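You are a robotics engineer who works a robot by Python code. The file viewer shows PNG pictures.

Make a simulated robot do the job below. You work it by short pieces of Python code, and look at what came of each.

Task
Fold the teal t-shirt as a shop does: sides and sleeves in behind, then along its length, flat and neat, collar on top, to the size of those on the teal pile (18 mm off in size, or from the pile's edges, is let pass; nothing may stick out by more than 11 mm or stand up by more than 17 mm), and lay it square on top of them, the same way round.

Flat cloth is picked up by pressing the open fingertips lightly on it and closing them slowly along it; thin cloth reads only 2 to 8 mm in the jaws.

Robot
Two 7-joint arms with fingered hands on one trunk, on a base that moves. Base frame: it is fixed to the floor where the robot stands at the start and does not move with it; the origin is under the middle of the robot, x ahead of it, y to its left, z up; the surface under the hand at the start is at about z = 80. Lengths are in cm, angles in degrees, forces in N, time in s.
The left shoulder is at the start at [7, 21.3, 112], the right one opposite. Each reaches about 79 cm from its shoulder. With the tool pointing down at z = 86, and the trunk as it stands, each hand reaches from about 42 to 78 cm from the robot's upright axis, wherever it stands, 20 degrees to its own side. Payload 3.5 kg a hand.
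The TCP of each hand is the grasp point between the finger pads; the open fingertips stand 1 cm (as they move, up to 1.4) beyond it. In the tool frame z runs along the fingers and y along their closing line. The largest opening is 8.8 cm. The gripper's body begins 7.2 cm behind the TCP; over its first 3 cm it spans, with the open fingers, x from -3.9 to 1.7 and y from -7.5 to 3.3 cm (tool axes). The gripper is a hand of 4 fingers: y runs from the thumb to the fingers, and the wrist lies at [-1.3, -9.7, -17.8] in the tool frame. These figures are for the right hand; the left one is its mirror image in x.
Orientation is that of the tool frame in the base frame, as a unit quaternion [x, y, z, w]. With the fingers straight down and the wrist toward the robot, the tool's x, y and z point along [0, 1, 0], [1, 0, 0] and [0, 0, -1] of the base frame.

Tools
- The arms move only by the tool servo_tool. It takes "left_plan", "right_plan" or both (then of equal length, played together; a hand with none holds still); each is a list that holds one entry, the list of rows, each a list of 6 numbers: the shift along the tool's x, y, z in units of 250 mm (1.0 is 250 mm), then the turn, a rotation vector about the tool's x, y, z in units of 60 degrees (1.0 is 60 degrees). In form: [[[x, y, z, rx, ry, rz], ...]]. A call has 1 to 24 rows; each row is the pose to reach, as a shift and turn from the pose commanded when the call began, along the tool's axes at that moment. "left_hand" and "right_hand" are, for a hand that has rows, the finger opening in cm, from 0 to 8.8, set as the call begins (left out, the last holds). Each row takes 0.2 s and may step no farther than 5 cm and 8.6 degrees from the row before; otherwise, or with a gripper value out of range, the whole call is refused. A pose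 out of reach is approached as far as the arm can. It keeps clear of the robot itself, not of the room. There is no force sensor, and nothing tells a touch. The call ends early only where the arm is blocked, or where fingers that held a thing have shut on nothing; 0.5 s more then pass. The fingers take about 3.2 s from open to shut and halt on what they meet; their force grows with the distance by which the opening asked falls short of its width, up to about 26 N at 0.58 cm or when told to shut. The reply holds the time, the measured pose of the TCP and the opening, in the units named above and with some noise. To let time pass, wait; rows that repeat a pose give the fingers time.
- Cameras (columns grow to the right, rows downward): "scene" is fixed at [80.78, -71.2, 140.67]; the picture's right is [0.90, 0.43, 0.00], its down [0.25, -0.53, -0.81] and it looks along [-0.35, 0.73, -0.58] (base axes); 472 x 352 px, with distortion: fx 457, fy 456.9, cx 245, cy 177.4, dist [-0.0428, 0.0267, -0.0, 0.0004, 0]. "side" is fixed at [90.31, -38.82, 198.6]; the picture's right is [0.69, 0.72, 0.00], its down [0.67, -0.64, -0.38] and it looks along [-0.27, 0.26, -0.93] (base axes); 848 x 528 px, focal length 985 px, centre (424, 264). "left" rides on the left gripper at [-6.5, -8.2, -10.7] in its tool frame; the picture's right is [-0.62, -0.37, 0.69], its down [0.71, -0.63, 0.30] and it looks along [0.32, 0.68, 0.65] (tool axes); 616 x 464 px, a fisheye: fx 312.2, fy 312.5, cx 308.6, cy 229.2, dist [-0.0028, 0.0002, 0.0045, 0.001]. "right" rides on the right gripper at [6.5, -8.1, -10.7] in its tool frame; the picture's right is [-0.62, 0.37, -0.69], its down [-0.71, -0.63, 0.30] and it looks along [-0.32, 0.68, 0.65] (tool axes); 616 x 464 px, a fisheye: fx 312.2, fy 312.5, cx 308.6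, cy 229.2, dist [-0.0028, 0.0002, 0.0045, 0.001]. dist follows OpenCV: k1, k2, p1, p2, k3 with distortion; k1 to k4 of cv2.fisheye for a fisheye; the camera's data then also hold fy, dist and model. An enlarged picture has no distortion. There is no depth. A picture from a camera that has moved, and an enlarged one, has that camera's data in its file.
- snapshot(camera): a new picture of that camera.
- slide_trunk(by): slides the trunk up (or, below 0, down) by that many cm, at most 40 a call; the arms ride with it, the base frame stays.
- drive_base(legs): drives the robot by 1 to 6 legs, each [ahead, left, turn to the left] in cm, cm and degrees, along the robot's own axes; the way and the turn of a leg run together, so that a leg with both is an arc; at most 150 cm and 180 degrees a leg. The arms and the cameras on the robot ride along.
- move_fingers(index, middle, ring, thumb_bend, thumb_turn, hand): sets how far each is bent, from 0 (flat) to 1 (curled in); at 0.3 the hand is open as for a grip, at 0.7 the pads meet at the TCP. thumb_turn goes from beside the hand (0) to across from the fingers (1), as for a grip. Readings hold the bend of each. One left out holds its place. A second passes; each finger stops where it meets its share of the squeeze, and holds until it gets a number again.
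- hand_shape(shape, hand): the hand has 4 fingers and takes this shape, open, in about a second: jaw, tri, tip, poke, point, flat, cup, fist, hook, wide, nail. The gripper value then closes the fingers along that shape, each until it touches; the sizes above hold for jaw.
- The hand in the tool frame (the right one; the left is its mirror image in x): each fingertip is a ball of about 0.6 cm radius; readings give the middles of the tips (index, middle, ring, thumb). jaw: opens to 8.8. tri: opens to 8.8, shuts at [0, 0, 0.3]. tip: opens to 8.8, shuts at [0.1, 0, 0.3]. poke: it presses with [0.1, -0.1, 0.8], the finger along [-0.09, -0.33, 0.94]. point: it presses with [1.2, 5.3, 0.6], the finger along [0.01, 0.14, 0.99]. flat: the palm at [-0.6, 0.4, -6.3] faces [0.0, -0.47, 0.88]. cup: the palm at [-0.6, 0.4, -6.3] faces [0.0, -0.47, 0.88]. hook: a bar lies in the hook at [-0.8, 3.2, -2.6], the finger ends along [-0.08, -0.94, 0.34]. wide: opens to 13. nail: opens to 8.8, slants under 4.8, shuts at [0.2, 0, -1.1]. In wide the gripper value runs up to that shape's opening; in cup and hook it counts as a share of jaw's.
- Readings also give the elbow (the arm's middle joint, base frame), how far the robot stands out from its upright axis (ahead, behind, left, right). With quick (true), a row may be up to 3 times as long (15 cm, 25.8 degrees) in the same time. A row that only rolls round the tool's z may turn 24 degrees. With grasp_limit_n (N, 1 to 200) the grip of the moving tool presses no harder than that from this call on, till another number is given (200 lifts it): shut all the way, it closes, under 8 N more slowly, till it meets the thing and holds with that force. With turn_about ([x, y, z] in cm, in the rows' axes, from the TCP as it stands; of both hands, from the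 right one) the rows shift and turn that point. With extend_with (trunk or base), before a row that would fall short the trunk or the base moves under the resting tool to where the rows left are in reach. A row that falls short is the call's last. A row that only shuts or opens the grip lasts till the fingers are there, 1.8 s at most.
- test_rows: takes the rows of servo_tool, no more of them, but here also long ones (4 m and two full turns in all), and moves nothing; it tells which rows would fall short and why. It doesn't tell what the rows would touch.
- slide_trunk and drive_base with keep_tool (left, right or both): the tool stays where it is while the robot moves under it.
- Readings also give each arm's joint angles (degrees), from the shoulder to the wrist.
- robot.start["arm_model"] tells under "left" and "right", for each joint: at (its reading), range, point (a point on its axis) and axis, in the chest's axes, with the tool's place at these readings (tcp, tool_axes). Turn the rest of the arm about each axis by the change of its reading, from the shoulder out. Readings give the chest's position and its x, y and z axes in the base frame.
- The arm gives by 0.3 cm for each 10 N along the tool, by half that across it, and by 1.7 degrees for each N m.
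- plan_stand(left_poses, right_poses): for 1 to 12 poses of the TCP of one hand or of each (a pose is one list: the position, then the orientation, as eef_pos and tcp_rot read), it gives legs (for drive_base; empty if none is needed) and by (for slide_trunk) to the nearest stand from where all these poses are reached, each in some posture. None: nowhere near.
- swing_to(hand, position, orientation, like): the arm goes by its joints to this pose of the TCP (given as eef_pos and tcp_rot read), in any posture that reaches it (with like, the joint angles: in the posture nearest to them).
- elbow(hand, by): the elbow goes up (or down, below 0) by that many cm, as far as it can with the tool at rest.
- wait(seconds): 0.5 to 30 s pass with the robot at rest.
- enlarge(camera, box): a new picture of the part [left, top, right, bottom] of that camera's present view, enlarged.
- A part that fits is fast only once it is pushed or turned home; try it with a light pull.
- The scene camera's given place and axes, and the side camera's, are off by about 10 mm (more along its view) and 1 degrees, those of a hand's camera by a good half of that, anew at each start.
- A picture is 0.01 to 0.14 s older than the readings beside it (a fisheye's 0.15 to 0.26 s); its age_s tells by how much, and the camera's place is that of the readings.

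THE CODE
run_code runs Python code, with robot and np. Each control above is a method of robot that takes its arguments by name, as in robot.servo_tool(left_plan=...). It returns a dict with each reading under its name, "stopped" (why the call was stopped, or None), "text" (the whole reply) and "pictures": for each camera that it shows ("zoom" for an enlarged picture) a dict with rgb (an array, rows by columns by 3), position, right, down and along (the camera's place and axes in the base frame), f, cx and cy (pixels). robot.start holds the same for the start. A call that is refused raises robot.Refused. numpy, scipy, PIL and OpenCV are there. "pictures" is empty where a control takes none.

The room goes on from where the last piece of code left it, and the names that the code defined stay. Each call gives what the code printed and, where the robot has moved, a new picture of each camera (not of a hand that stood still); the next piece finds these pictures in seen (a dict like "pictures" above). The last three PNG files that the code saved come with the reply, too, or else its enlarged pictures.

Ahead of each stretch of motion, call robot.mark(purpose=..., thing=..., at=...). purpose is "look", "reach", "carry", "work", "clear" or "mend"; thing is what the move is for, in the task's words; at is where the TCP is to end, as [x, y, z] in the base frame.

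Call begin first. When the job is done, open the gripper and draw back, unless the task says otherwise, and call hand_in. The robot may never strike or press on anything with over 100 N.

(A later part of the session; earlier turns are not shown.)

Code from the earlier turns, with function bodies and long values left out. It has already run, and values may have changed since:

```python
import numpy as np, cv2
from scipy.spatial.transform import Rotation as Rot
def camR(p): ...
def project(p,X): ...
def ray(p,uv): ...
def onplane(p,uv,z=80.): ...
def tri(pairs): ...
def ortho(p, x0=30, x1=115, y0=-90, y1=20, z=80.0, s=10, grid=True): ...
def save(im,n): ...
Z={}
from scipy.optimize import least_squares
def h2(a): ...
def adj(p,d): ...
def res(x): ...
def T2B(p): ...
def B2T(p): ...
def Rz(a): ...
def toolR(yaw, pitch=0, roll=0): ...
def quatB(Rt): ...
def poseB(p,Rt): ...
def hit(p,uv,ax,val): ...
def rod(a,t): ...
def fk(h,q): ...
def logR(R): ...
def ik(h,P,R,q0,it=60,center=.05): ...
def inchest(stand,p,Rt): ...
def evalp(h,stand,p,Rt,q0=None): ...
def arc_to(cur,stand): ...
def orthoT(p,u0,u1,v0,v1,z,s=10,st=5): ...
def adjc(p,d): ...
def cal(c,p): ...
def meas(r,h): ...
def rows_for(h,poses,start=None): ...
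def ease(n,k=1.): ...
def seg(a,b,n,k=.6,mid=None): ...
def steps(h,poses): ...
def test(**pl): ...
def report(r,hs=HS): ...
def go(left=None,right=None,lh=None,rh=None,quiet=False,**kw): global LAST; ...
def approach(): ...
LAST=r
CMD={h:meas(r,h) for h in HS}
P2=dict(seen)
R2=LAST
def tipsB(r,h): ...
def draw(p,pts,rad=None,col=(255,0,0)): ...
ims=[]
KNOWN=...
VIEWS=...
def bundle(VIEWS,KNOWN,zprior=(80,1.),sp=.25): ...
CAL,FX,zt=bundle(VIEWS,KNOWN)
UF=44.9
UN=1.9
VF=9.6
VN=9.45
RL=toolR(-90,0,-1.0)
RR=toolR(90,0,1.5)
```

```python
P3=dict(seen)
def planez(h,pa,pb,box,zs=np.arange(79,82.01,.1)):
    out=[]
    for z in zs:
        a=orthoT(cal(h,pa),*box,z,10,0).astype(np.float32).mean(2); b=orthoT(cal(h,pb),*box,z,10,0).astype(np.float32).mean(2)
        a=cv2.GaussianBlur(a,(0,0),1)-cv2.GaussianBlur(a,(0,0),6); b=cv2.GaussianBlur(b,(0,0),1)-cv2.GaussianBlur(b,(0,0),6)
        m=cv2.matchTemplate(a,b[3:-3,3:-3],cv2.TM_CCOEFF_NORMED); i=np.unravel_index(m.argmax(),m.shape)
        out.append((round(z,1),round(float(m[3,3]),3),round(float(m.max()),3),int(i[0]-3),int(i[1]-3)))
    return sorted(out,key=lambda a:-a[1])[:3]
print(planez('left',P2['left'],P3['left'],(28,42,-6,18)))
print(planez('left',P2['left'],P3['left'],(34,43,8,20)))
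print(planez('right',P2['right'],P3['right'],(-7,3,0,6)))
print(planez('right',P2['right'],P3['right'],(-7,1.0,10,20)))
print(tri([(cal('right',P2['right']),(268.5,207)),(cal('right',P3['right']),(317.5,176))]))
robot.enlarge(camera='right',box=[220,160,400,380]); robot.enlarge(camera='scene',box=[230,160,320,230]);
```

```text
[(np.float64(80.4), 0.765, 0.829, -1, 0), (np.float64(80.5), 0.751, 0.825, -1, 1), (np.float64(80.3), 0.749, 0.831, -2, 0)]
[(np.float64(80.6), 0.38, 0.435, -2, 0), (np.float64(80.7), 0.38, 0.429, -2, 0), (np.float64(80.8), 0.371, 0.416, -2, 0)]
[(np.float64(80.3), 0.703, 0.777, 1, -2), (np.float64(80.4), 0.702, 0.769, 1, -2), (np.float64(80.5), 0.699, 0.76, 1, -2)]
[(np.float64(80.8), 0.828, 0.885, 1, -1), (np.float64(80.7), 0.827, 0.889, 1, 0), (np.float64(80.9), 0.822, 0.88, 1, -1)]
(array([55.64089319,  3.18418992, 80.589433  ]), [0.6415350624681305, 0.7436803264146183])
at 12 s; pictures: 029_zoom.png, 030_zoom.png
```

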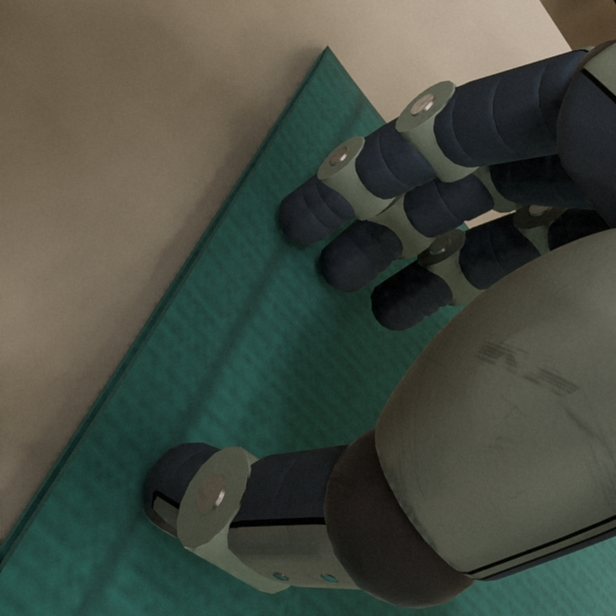

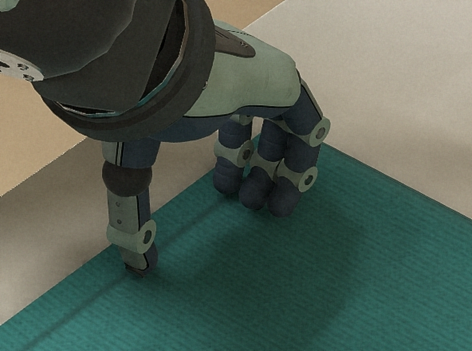

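```python
for z in (81.15,80.85):
    r=go([([UF,VF,z],RL)],[([UN,VN,z-.05],RR)])
```

```text
t 12.4 chest z 107.0
left p [44.93  9.76 81.46] err [0.03 0.16 0.31] rot err [-0.  -0.1 -0.1] gap 4.58 bend [0.49, 0.49, 0.49, 0.5, 1.0] 
   tips [[-0.48, 2.9, 0.34], [0.8, 2.86, 0.27], [2.33, 2.99, 0.0], [0.0, -3.02, 0.2]] q [102.4, 37.8, 18.6, 42.9, -25.2, -61.9, -77.2]
right p [ 1.82  9.64 81.41] err [-0.08  0.19  0.31] rot err [-0.1 -0.1 -0. ] gap 4.6 bend [0.49, 0.49, 0.49, 0.5, 1.0] 
   tips [[0.49, 2.84, 0.41], [-0.9, 2.91, 0.36], [-2.28, 2.9, -0.01], [0.07, -3.01, 0.11]] q [111.7, -13.4, 66.9, 112.3, 18.7, -0.7, -76.0]
t 12.8 chest z 107.02
left p [44.91  9.72 81.43] err [0.01 0.12 0.58] rot err [ 0.1 -0.4 -0.1] gap 4.58 bend [0.49, 0.5, 0.49, 0.5, 1.0] 
   tips [[-0.48, 2.9, 0.34], [0.8, 2.86, 0.27], [2.33, 2.99, 0.0], [0.0, -3.02, 0.2]] q [101.9, 37.7, 18.9, 42.4, -25.2, -61.9, -77.3]
right p [ 1.79  9.7  81.39] err [-0.11  0.25  0.59] rot err [-0.2 -0.2 -0. ] gap 4.62 bend [0.49, 0.49, 0.49, 0.5, 1.0] 
   tips [[0.49, 2.84, 0.41], [-0.9, 2.91, 0.36], [-2.28, 2.9, -0.01], [-0.06, -2.97, 0.24]] q [111.7, -13.7, 66.8, 111.9, 18.7, -0.8, -75.9]
at 13 s; pictures: scene, side
```

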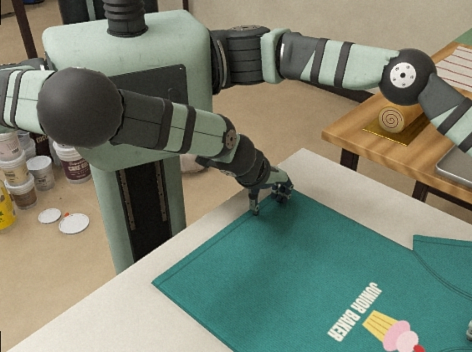

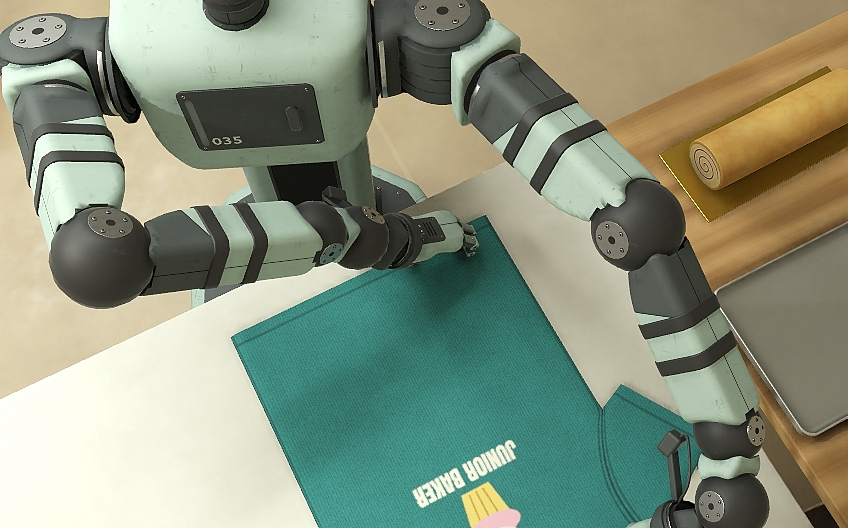

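```python
ZL=81.22; ZR=81.1
r=go([([UF,VF,ZL],RL)]*4,[([UN,VN,ZR],RR)]*4,lh=2.4,rh=2.4)
robot.enlarge(camera='right',box=[220,160,400,380]); robot.enlarge(camera='left',box=[220,180,420,380]); robot.enlarge(camera='scene',box=[230,160,320,230]);
```

```text
t 14.1 chest z 106.98
left p [44.94  9.77 81.32] err [0.04 0.17 0.1 ] rot err [-0.  -0.  -0.2] gap 1.62 bend [0.66, 0.65, 0.64, 0.65, 1.0] 
   tips [[-0.52, 1.25, 0.18], [0.91, 1.2, 0.24], [2.31, 1.25, -0.03], [-0.18, -0.14, -0.19]] q [102.3, 37.8, 18.6, 43.0, -25.3, -61.8, -77.2]
right p [ 1.85  9.64 81.24] err [-0.05  0.19  0.14] rot err [-0.2 -0.  -0. ] gap 1.95 bend [0.7, 0.67, 0.65, 0.64, 1.0] 
   tips [[0.4, 0.95, 0.15], [-0.93, 1.17, 0.06], [-2.31, 1.19, -0.01], [0.06, -0.42, -0.24]] q [111.7, -13.5, 66.7, 112.2, 18.6, -0.6, -76.1]
at 15 s; pictures: scene, right, left, side, 035_zoom.png, 036_zoom.png, 037_zoom.png
```

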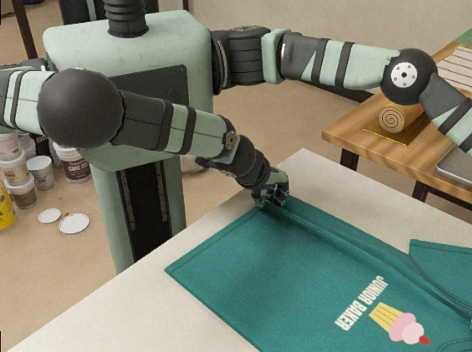

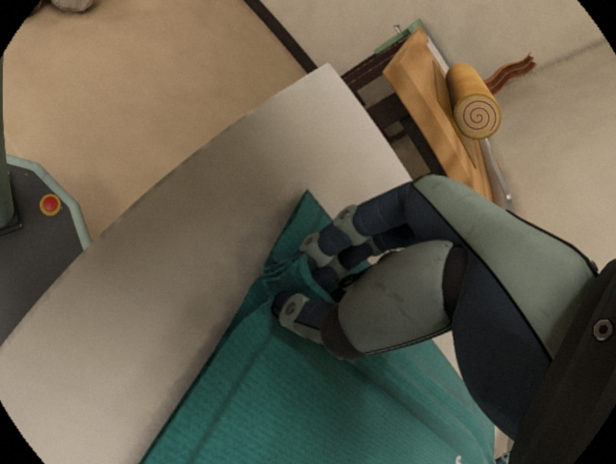

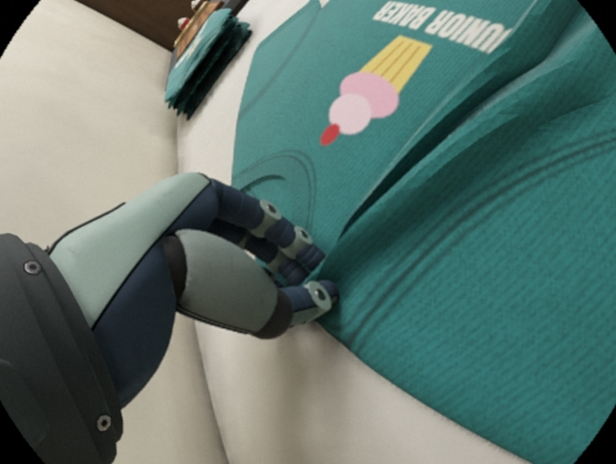

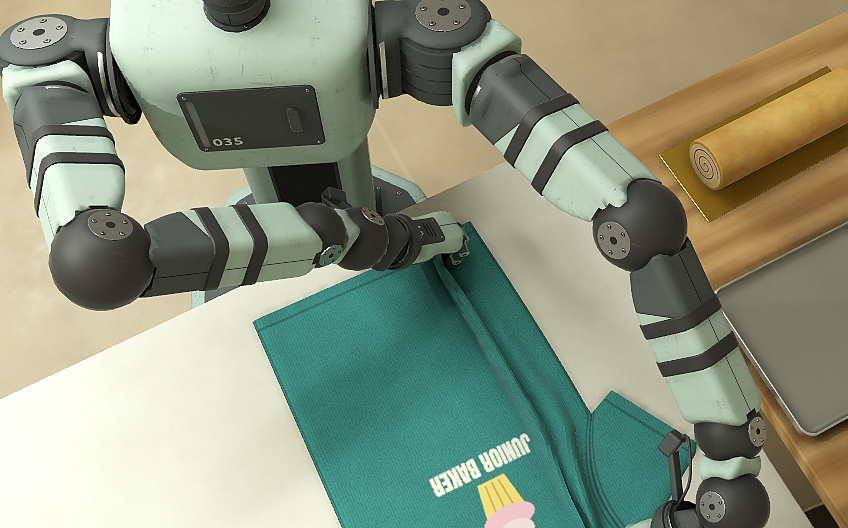

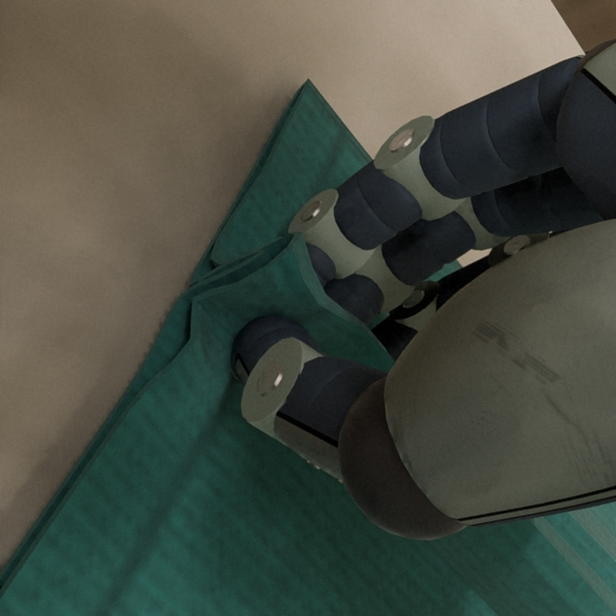

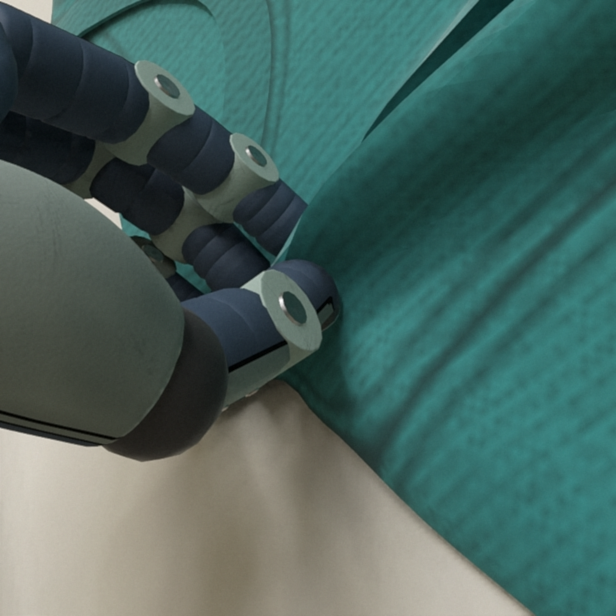

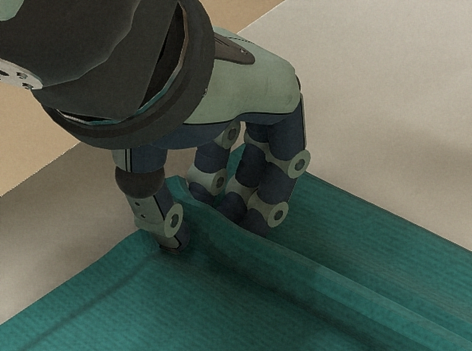

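```python
r=go([([UF,VF,ZL],RL)]*3,[([UN,VN,ZR],RR)]*3,lh=0,rh=0)
robot.enlarge(camera='right',box=[240,220,350,330]); robot.enlarge(camera='left',box=[260,220,370,330]);
```

```text
t 16.2 chest z 106.99
left p [44.93  9.76 81.37] err [0.03 0.16 0.15] rot err [-0.  -0.  -0.2] gap 0.55 bend [0.69, 0.7, 0.7, 0.68, 1.0] 
   tips [[-0.52, 0.89, 0.26], [1.03, 0.62, 0.18], [2.2, 0.48, 0.1], [-0.07, -0.56, 0.1]] q [102.3, 37.8, 18.7, 42.9, -25.3, -61.9, -77.2]
right p [ 1.81  9.64 81.35] err [-0.09  0.19  0.25] rot err [-0.1 -0.1  0.1] gap 0.36 bend [0.69, 0.7, 0.71, 0.67, 1.0] 
   tips [[0.54, 0.69, 0.29], [-0.94, 0.6, 0.37], [-2.33, 0.28, 0.03], [0.07, -0.67, 0.09]] q [111.7, -13.4, 66.8, 112.2, 18.6, -0.7, -76.0]
at 17 s; pictures: scene, right, left, side, 040_zoom.png, 041_zoom.png
```

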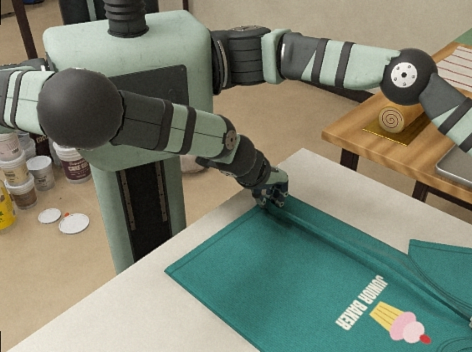

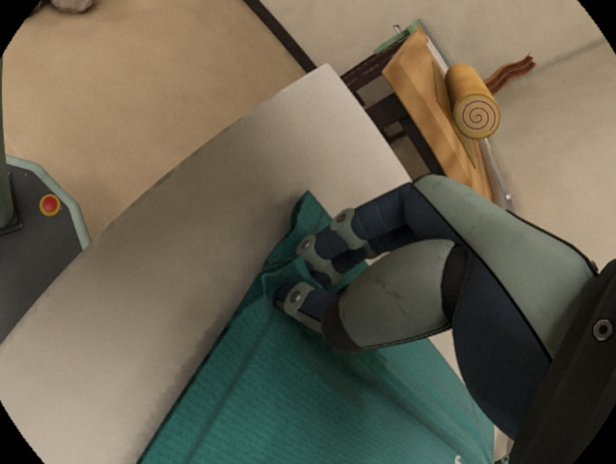

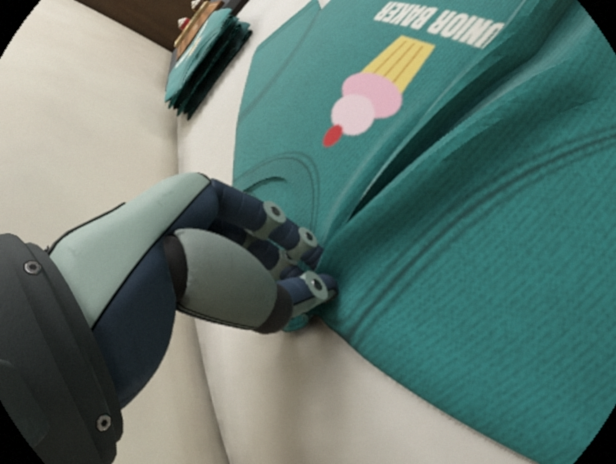

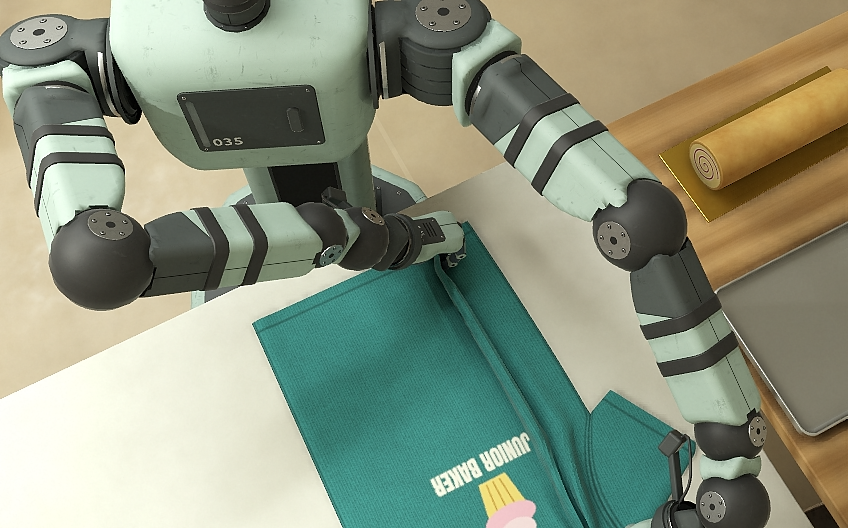

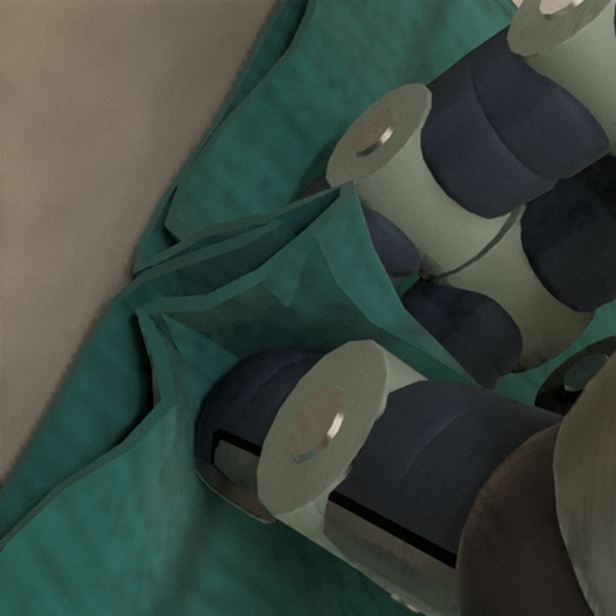

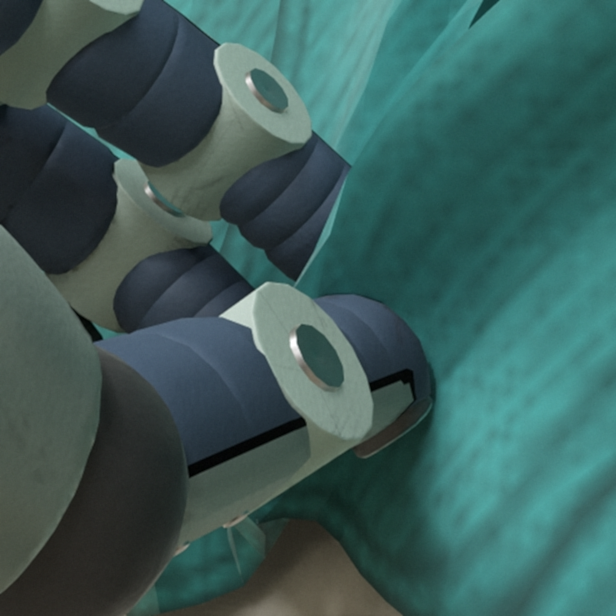

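```python
robot.mark(purpose='work',thing='teal t-shirt',at=[float(a) for a in T2B([UF,11,81.5])])
UF2=UF+.25; UN2=UN-.2
pl=seg(CMD['left'],([UF2,-6.5,99.5],RL),14,.8,mid=[UF2,4,92]); pr=seg(CMD['right'],([UN2,-6.65,99.5],RR),14,.8,mid=[UN2,3.85,92])
r=go(pl,pr)
```

```text
t 20.1 chest z 107.06
left p [45.19 -6.44 99.59] err [0.04 0.06 0.09] rot err [-0.1  0.1 -0.1] gap 0.04 bend [0.68, 0.7, 0.71, 0.69, 1.0] 
   tips [[-0.65, 0.82, 0.43], [0.88, 0.44, 0.27], [2.3, 0.16, 0.14], [-0.14, -0.64, 0.26]] q [111.6, 18.3, 29.1, 27.3, -13.3, -75.9, -62.2]
right p [ 1.65 -6.52 99.59] err [-0.05  0.13  0.09] rot err [0.2 0.1 0.1] gap 0.25 bend [0.68, 0.7, 0.71, 0.67, 1.0] 
   tips [[0.43, 0.67, 0.43], [-0.63, 0.68, 0.31], [-2.32, 0.18, 0.11], [0.1, -0.6, 0.13]] q [134.3, 26.6, 74.8, 126.5, 22.9, -33.7, -75.1]
at 20 s; pictures: scene, right, left, side
```

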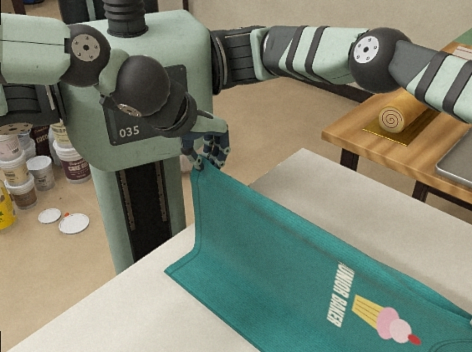

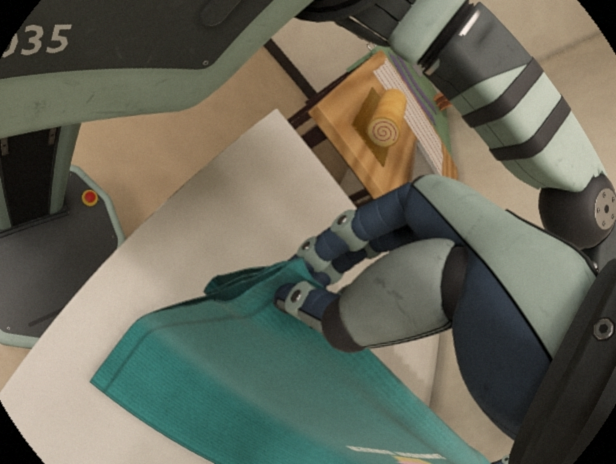

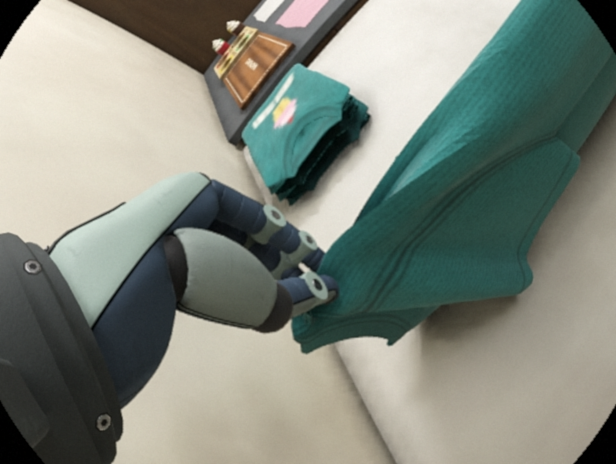

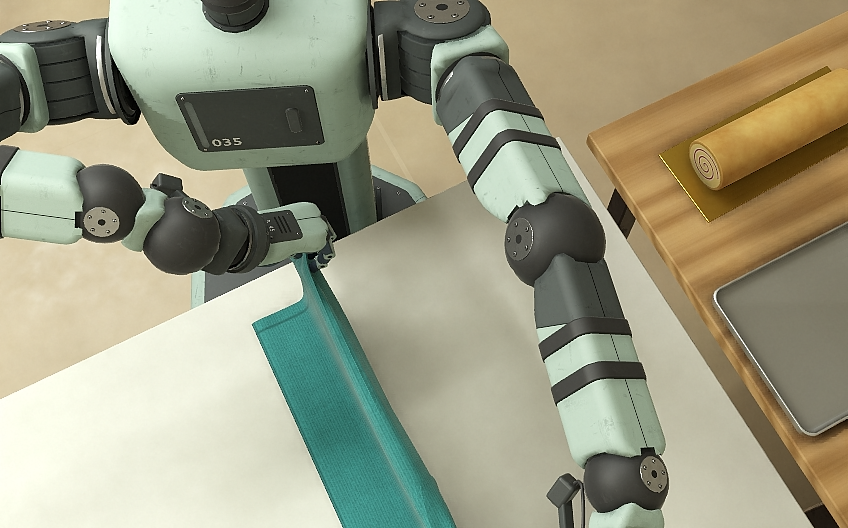

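```python
P4=dict(seen)
Z['a']=robot.enlarge(camera='left',box=[260,220,420,380])['pictures']['zoom']; Z['b']=robot.enlarge(camera='left',box=[380,110,610,340])['pictures']['zoom']; robot.enlarge(camera='right',box=[180,220,340,380])
q=cal('left',P4['left'])
for uv in [(532,283),(580,158),(390,344)]:
    print(uv,[B2T(onplane(q,uv,z)[0]).round(1) for z in (80.5,82,84,86)])
```

```text
(532, 283) [array([37. , -3. , 80.5]), array([37.1, -2.8, 82. ]), array([37.2, -2.4, 84. ]), array([37.4, -2. , 86. ])]
(580, 158) [array([24.6, -7.3, 80.5]), array([25.3, -6.8, 82. ]), array([26.2, -6.2, 84. ]), array([27.2, -5.5, 86. ])]
(390, 344) [array([52. , -8.2, 80.5]), array([51.3, -7.7, 82. ]), array([50.4, -7. , 84. ]), array([49.5, -6.3, 86. ])]
at 22 s; pictures: 045_zoom.png, 046_zoom.png, 047_zoom.png
```

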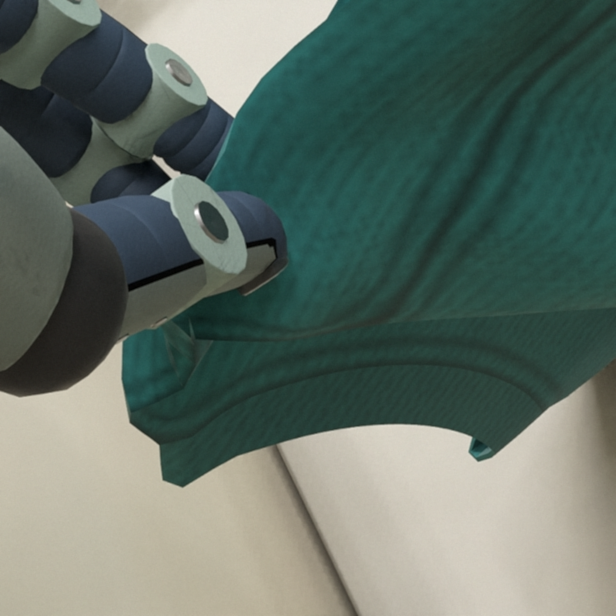

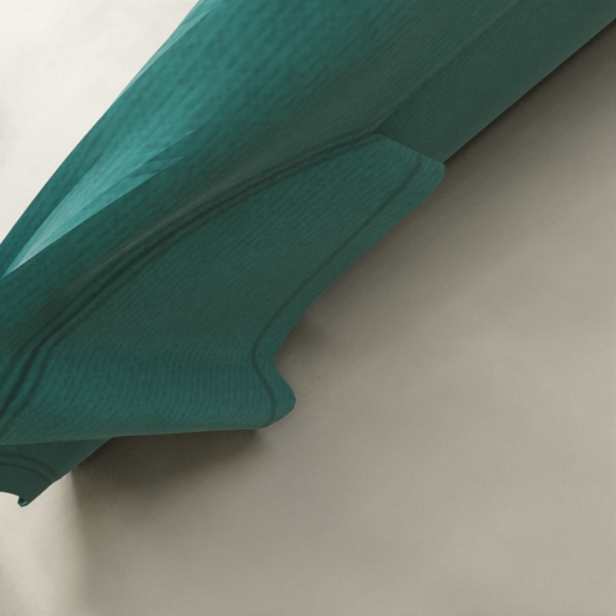

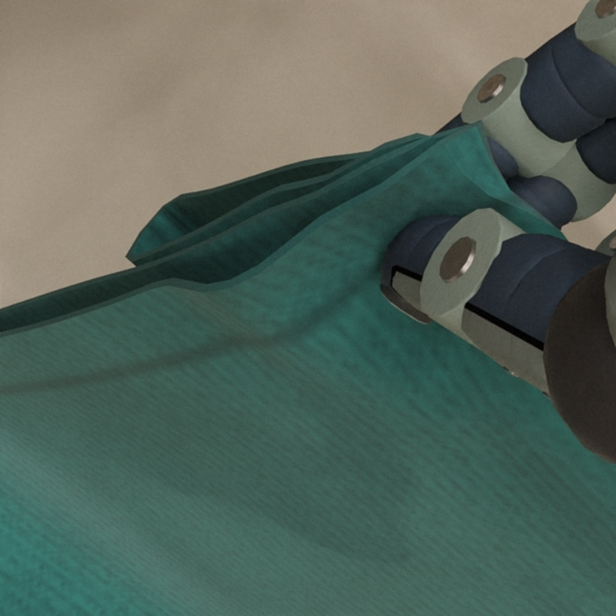

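```python
pl=seg(CMD['left'],([UF2,-6.5,102.5],RL),4,.8); pr=seg(CMD['right'],([UN2,-6.65,102.5],RR),4,.8)
r=go(pl,pr)
Z['b']=robot.enlarge(camera='left',box=[380,110,610,340])['pictures']['zoom']
```

```text
t 23.1 chest z 107.06
left p [ 45.27  -6.48 102.08] err [ 0.12  0.02 -0.42] rot err [-0.2  0.1 -0.1] gap 0.0 bend [0.67, 0.7, 0.71, 0.7, 1.0] 
   tips [[-0.44, 0.84, 0.45], [0.9, 0.68, 0.31], [2.3, 0.16, 0.14], [-0.14, -0.64, 0.25]] q [109.6, 15.6, 32.0, 17.5, -9.4, -83.0, -63.9]
right p [  1.68  -6.5  102.62] err [-0.02  0.15  0.12] rot err [ 0.2  0.1 -0. ] gap 0.25 bend [0.68, 0.7, 0.71, 0.67, 1.0] 
   tips [[0.43, 0.67, 0.43], [-0.63, 0.68, 0.31], [-2.39, 0.13, -0.05], [0.1, -0.6, 0.13]] q [137.1, 27.3, 77.0, 124.0, 22.9, -38.8, -72.5]
at 23 s; pictures: scene, right, left, side, 049_zoom.png
```

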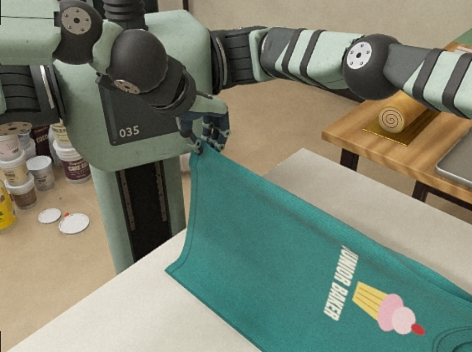

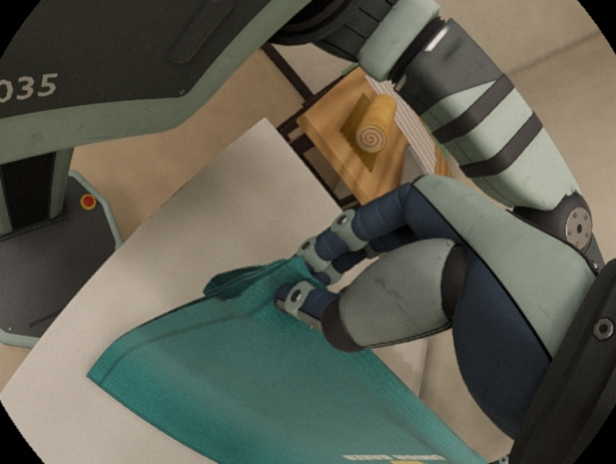

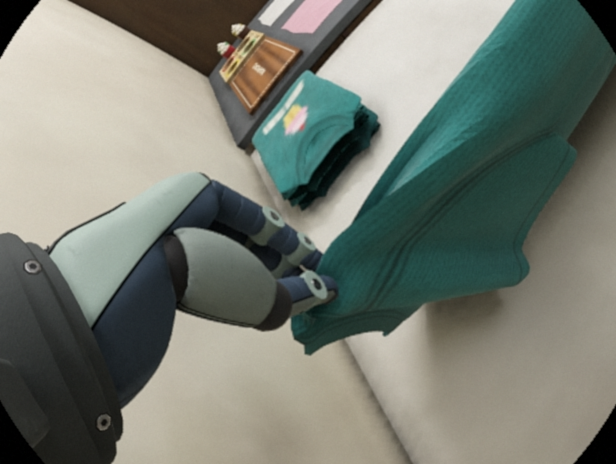

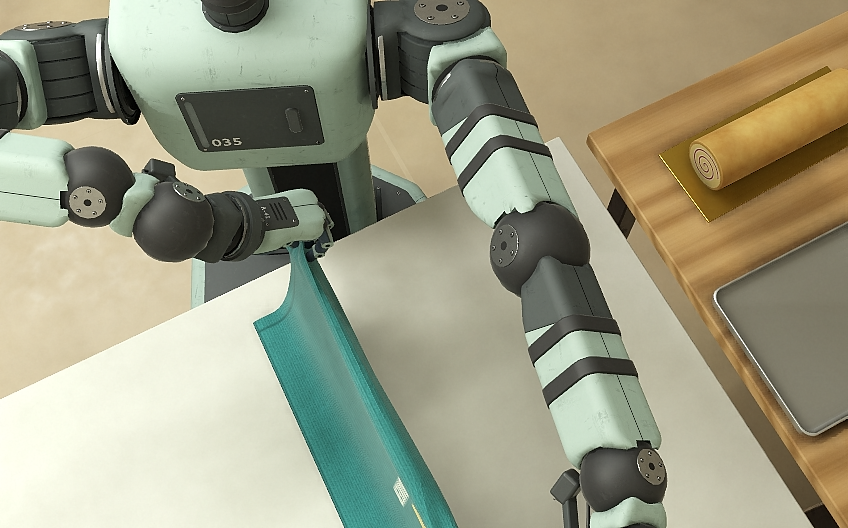

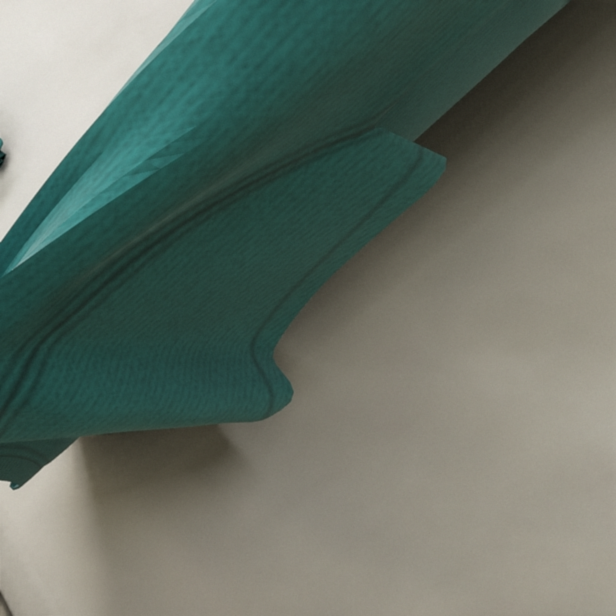

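```python
from scipy.interpolate import PchipInterpolator, CubicSpline
def curve(wp,n,k=.5):
    wp=np.array(wp,float); s=np.r_[0,np.cumsum(np.linalg.norm(np.diff(wp,axis=0),axis=1))]; f=PchipInterpolator(s/s[-1],wp); return f(np.minimum(ease(n,k),1))
c=curve([(-6.5,102.3),(-7.5,100.2),(-5,98.7),(-.5,97.5)],10)
r=go([([UF2,v,z],RL) for v,z in c],[([UN2,v-.15,z],RR) for v,z in c])
Z['b']=robot.enlarge(camera='left',box=[380,110,610,340])['pictures']['zoom']
```

```text
t 26.1 chest z 107.01
left p [45.15 -0.34 97.07] err [-0.    0.16 -0.43] rot err [-0.  -0.  -0.1] gap 0.0 bend [0.67, 0.7, 0.71, 0.7, 1.0] 
   tips [[-0.44, 0.84, 0.45], [0.9, 0.68, 0.31], [2.3, 0.16, 0.14], [-0.14, -0.64, 0.25]] q [116.6, 26.8, 21.8, 40.5, -19.6, -70.5, -63.6]
right p [ 1.72 -0.42 97.63] err [0.02 0.23 0.13] rot err [0.1 0.1 0.1] gap 0.25 bend [0.68, 0.7, 0.71, 0.67, 1.0] 
   tips [[0.43, 0.67, 0.43], [-0.63, 0.68, 0.31], [-2.39, 0.13, -0.05], [0.1, -0.6, 0.13]] q [131.8, 14.8, 77.4, 124.0, 21.2, -25.5, -69.4]
at 26 s; pictures: scene, right, left, side, 052_zoom.png
```

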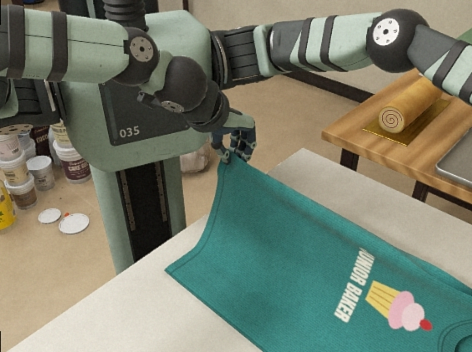

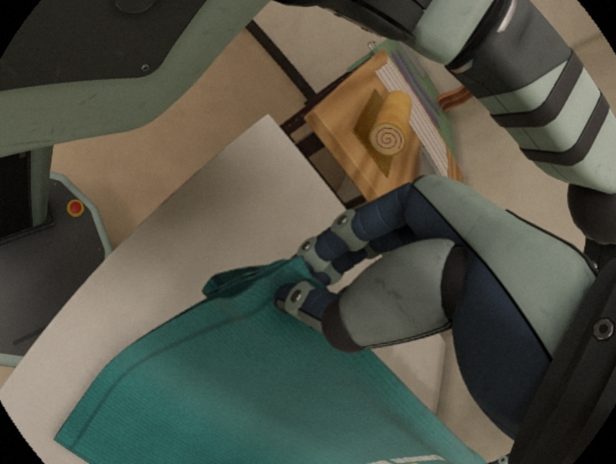

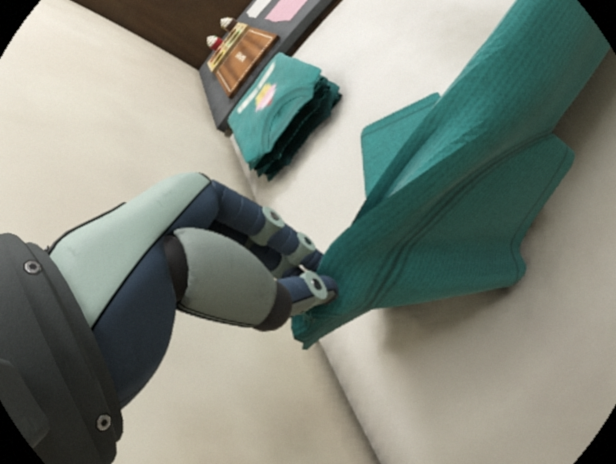

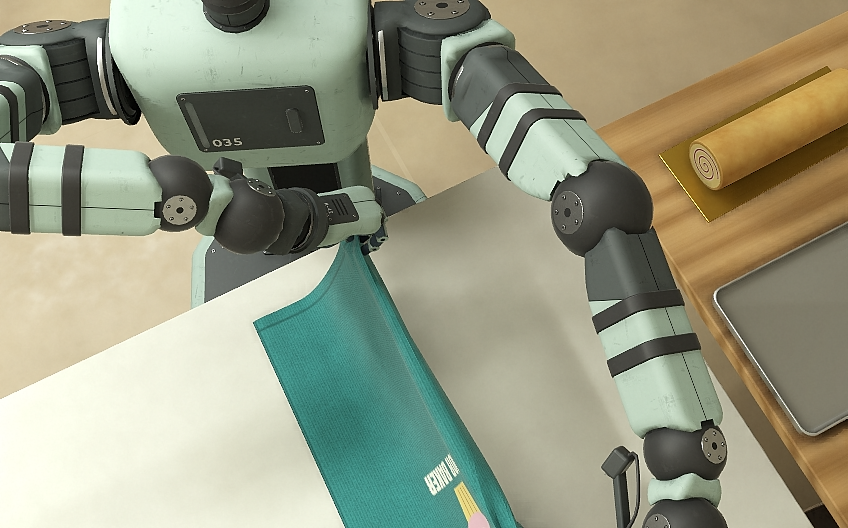

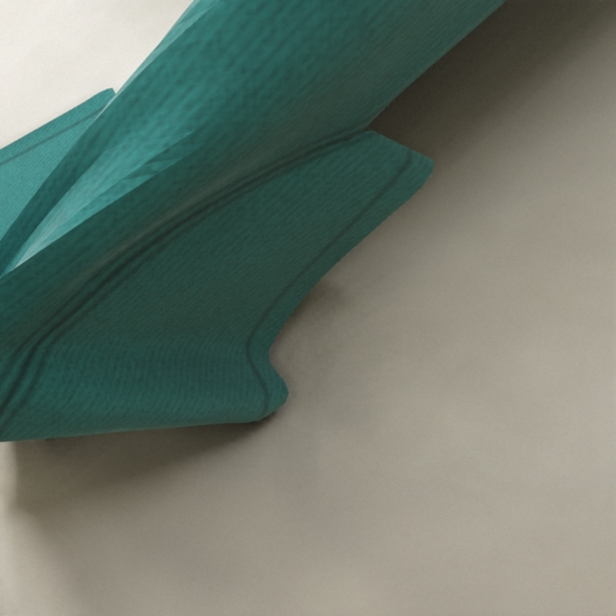

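```python
CMD['left']=(CMD['left'][0]+[0,0,-.45],CMD['left'][1])
SP=UF2-UN2
def pair(vf,vn,z,un=UN2,rl=-1.,rr=1.5,sp=None,dz=0):
    sp=SP if sp is None else sp; a=np.degrees(np.arcsin((vf-vn-.15)/sp))
    return ([un+sp*np.cos(np.radians(a)),vf,z+dz],Rz(a)@toolR(-90,0,rl)),([un,vn,z],Rz(a)@toolR(90,0,rr))
c=curve([(-.5,-.65,97.3),(2,.3,95.3),(8,2.2,93.8)],9); pp=[pair(*a) for a in c]
e=pair(21,13.5,81.7)
test(left=[p[0] for p in pp]+[e[0]],right=[p[1] for p in pp]+[e[1]])
r=go([p[0] for p in pp],[p[1] for p in pp])
Z['b']=robot.enlarge(camera='left',box=[380,110,610,340])['pictures']['zoom']
```

```text
every row is in reach
left fingertips at the last pose, as now bent (base frame): [[98.8, -7.2, 81.4], [100.1, -7.1, 81.5], [101.5, -6.9, 81.7], [99.3, -5.8, 81.5]]
right fingertips at the last pose, as now bent (base frame): [[55.7, -0.6, 81.4], [56.9, -0.8, 81.5], [58.5, -1.5, 81.8], [55.9, -1.9, 81.7]]
t 29.5 chest z 107.01
left p [44.76  8.15 93.87] err [-0.02  0.15  0.07] rot err [-0.2  0.2  0. ] gap 0.0 bend [0.67, 0.7, 0.71, 0.7, 1.0] 
   tips [[-0.44, 0.84, 0.45], [0.9, 0.68, 0.31], [2.3, 0.16, 0.14], [-0.14, -0.64, 0.25]] q [124.6, 35.8, 9.4, 55.1, -22.4, -61.0, -65.5]
right p [ 1.67  2.37 93.93] err [-0.03  0.17  0.13] rot err [ 0.1 -0.1  0.1] gap 0.23 bend [0.68, 0.7, 0.71, 0.68, 1.0] 
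   tips [[0.43, 0.67, 0.43], [-0.63, 0.68, 0.31], [-2.39, 0.13, -0.05], [0.1, -0.6, 0.13]] q [127.5, 6.7, 74.7, 120.3, 18.6, -23.6, -76.6]
at 30 s; pictures: scene, right, left, side, 056_zoom.png
```

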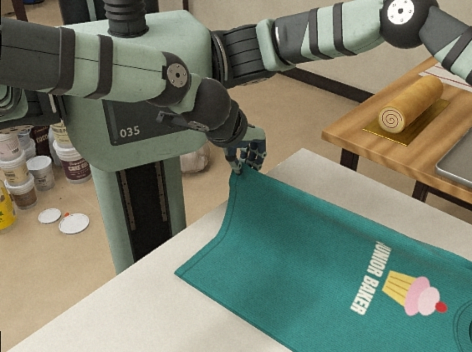

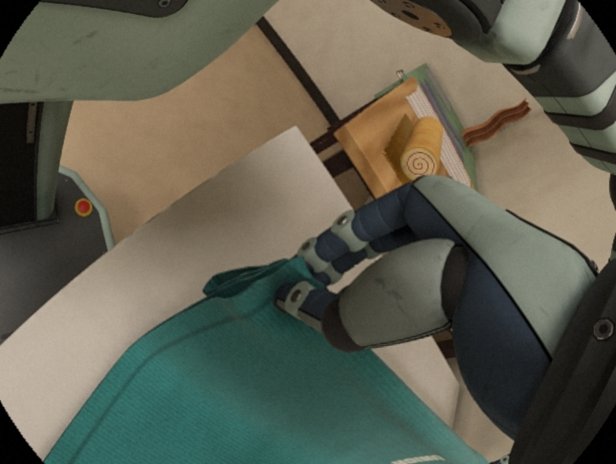

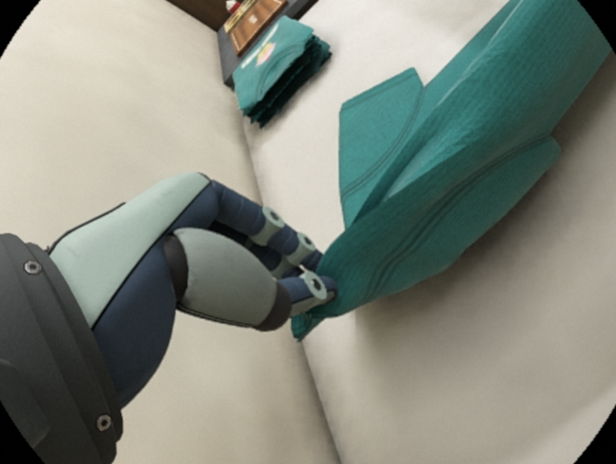

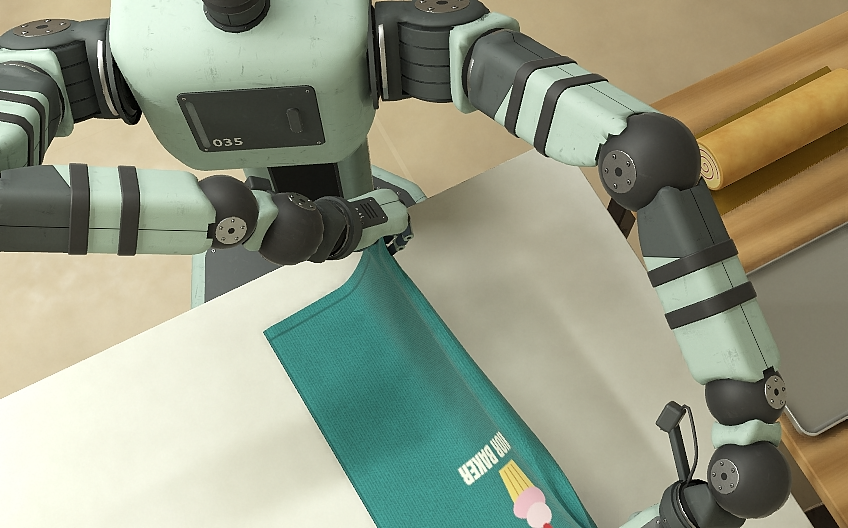

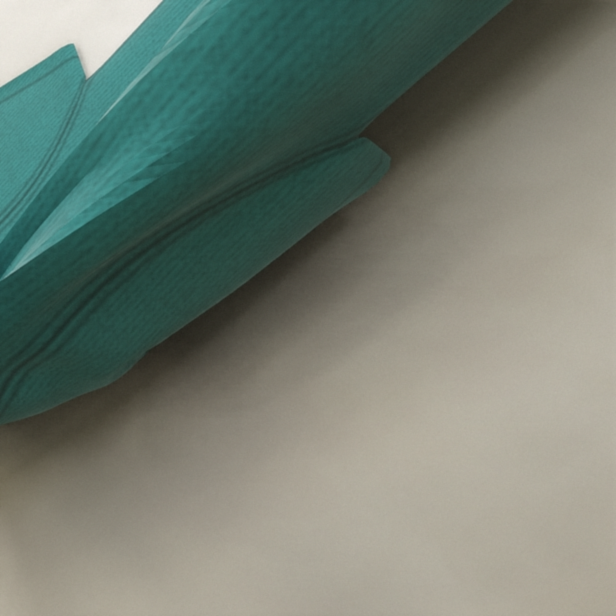

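```python
c=curve([(8,2.2,93.8),(12.5,6.2,88.6),(17.5,10.8,85.2),(21,14,82.4)],14); pp=[pair(*a) for a in c]
r=go([p[0] for p in pp],[p[1] for p in pp])
robot.enlarge(camera='right',box=[180,200,380,400]); robot.enlarge(camera='left',box=[240,160,460,380]);
```

```text
t 33.0 chest z 107.01
left p [44.59 21.18 82.45] err [-0.01  0.18  0.05] rot err [-0.1  0.2  0. ] gap 0.0 bend [0.67, 0.7, 0.71, 0.7, 1.0] 
   tips [[-0.44, 0.84, 0.45], [0.9, 0.68, 0.31], [2.3, 0.16, 0.14], [-0.14, -0.64, 0.25]] q [107.3, 49.3, 12.3, 43.8, -28.6, -63.8, -75.9]
right p [ 1.72 14.22 82.51] err [0.02 0.22 0.11] rot err [-0.1 -0.2  0. ] gap 0.23 bend [0.68, 0.7, 0.71, 0.67, 1.0] 
   tips [[0.38, 0.72, 0.36], [-0.63, 0.68, 0.31], [-2.39, 0.13, -0.05], [0.1, -0.6, 0.13]] q [114.0, -21.6, 68.7, 102.5, 16.6, -10.5, -78.9]
at 33 s; pictures: scene, right, left, side, 059_zoom.png, 060_zoom.png
```

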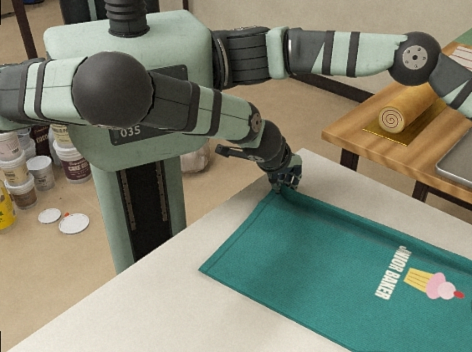

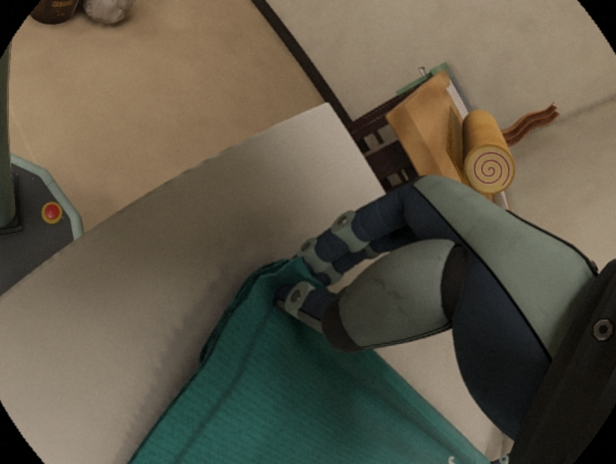

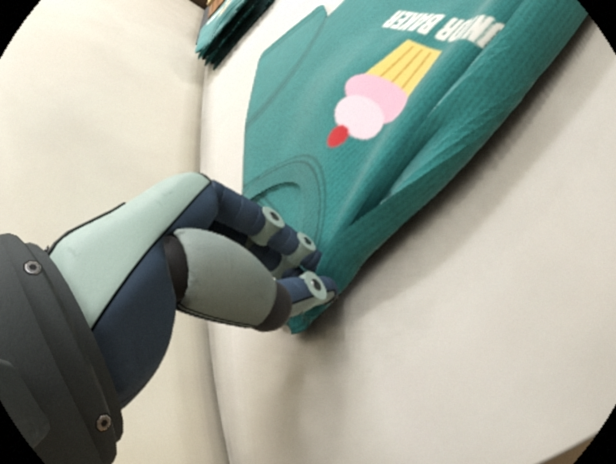

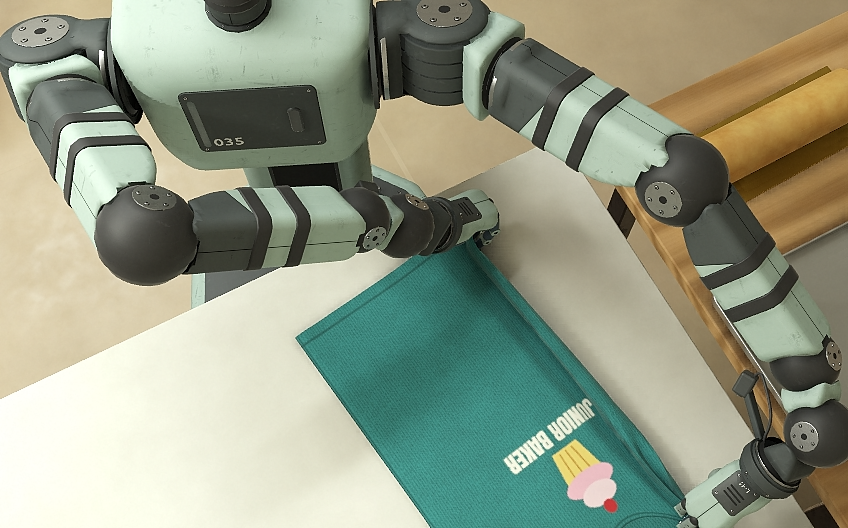

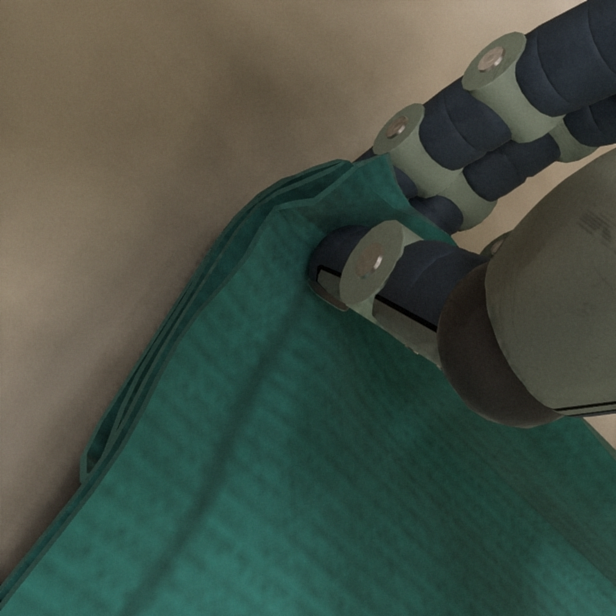

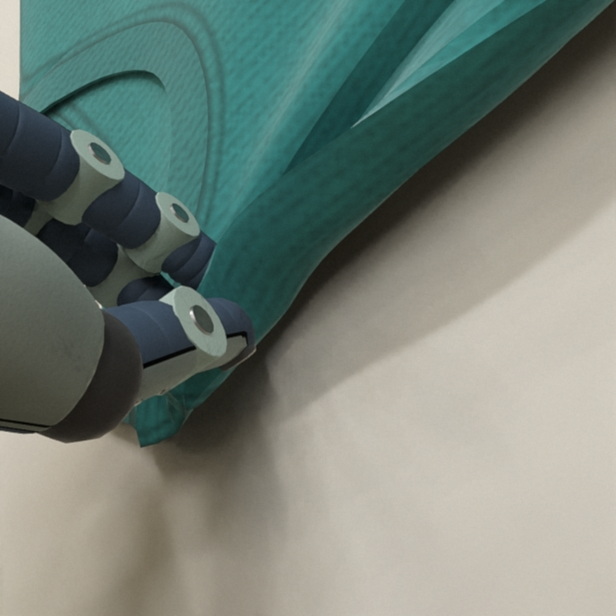

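```python
robot.mark(purpose='clear',thing='teal t-shirt',at=[float(a) for a in T2B([45,14,92])])
a=pair(21.2,14.2,82.3,un=UN2+.2,sp=SP-.5)
r=go([a[0]]*5,[a[1]]*5,lh=4.0,rh=4.0)
b=pair(15,8,92,un=UN2+.2,sp=SP-.5)
r=go(seg(a[0],b[0],8,mid=a[0][0]+np.array([0,0,7.])),seg(a[1],b[1],8,mid=a[1][0]+np.array([0,0,7.])))
```

```text
t 34.8 chest z 107.01
left p [44.27 21.38 82.4 ] err [-0.03  0.18  0.1 ] rot err [-0.1  0.2 -0.1] gap 4.03 bend [0.52, 0.52, 0.52, 0.51, 1.0] 
   tips [[-0.52, 2.58, 0.31], [0.91, 2.62, 0.3], [2.33, 2.56, 0.03], [-0.01, -2.67, 0.17]] q [108.5, 49.6, 10.6, 45.5, -29.1, -62.8, -76.0]
right p [ 1.85 14.38 82.47] err [-0.05  0.18  0.17] rot err [-0.1 -0.2 -0.1] gap 3.93 bend [0.52, 0.52, 0.52, 0.52, 1.0] 
   tips [[0.55, 2.64, 0.38], [-0.92, 2.66, 0.28], [-2.33, 2.63, 0.07], [0.07, -2.76, 0.26]] q [113.9, -22.0, 68.6, 101.9, 16.6, -10.7, -78.9]
t 36.9 chest z 107.09
left p [44.22 15.12 92.15] err [-0.08  0.12  0.15] rot err [-0.   0.  -0.1] gap 4.03 bend [0.52, 0.52, 0.52, 0.51, 1.0] 
   tips [[-0.52, 2.58, 0.31], [0.91, 2.62, 0.3], [2.33, 2.56, 0.03], [-0.01, -2.67, 0.17]] q [126.4, 42.0, 2.7, 56.0, -26.9, -61.9, -67.8]
right p [ 1.84  8.14 92.12] err [-0.06  0.14  0.12] rot err [-0.1 -0.3 -0.1] gap 3.93 bend [0.52, 0.52, 0.52, 0.52, 1.0] 
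   tips [[0.55, 2.64, 0.38], [-0.92, 2.66, 0.28], [-2.33, 2.63, 0.07], [0.07, -2.76, 0.26]] q [124.0, -4.9, 77.5, 112.9, 20.5, -20.4, -75.6]
at 37 s; pictures: scene, right, left, side
```

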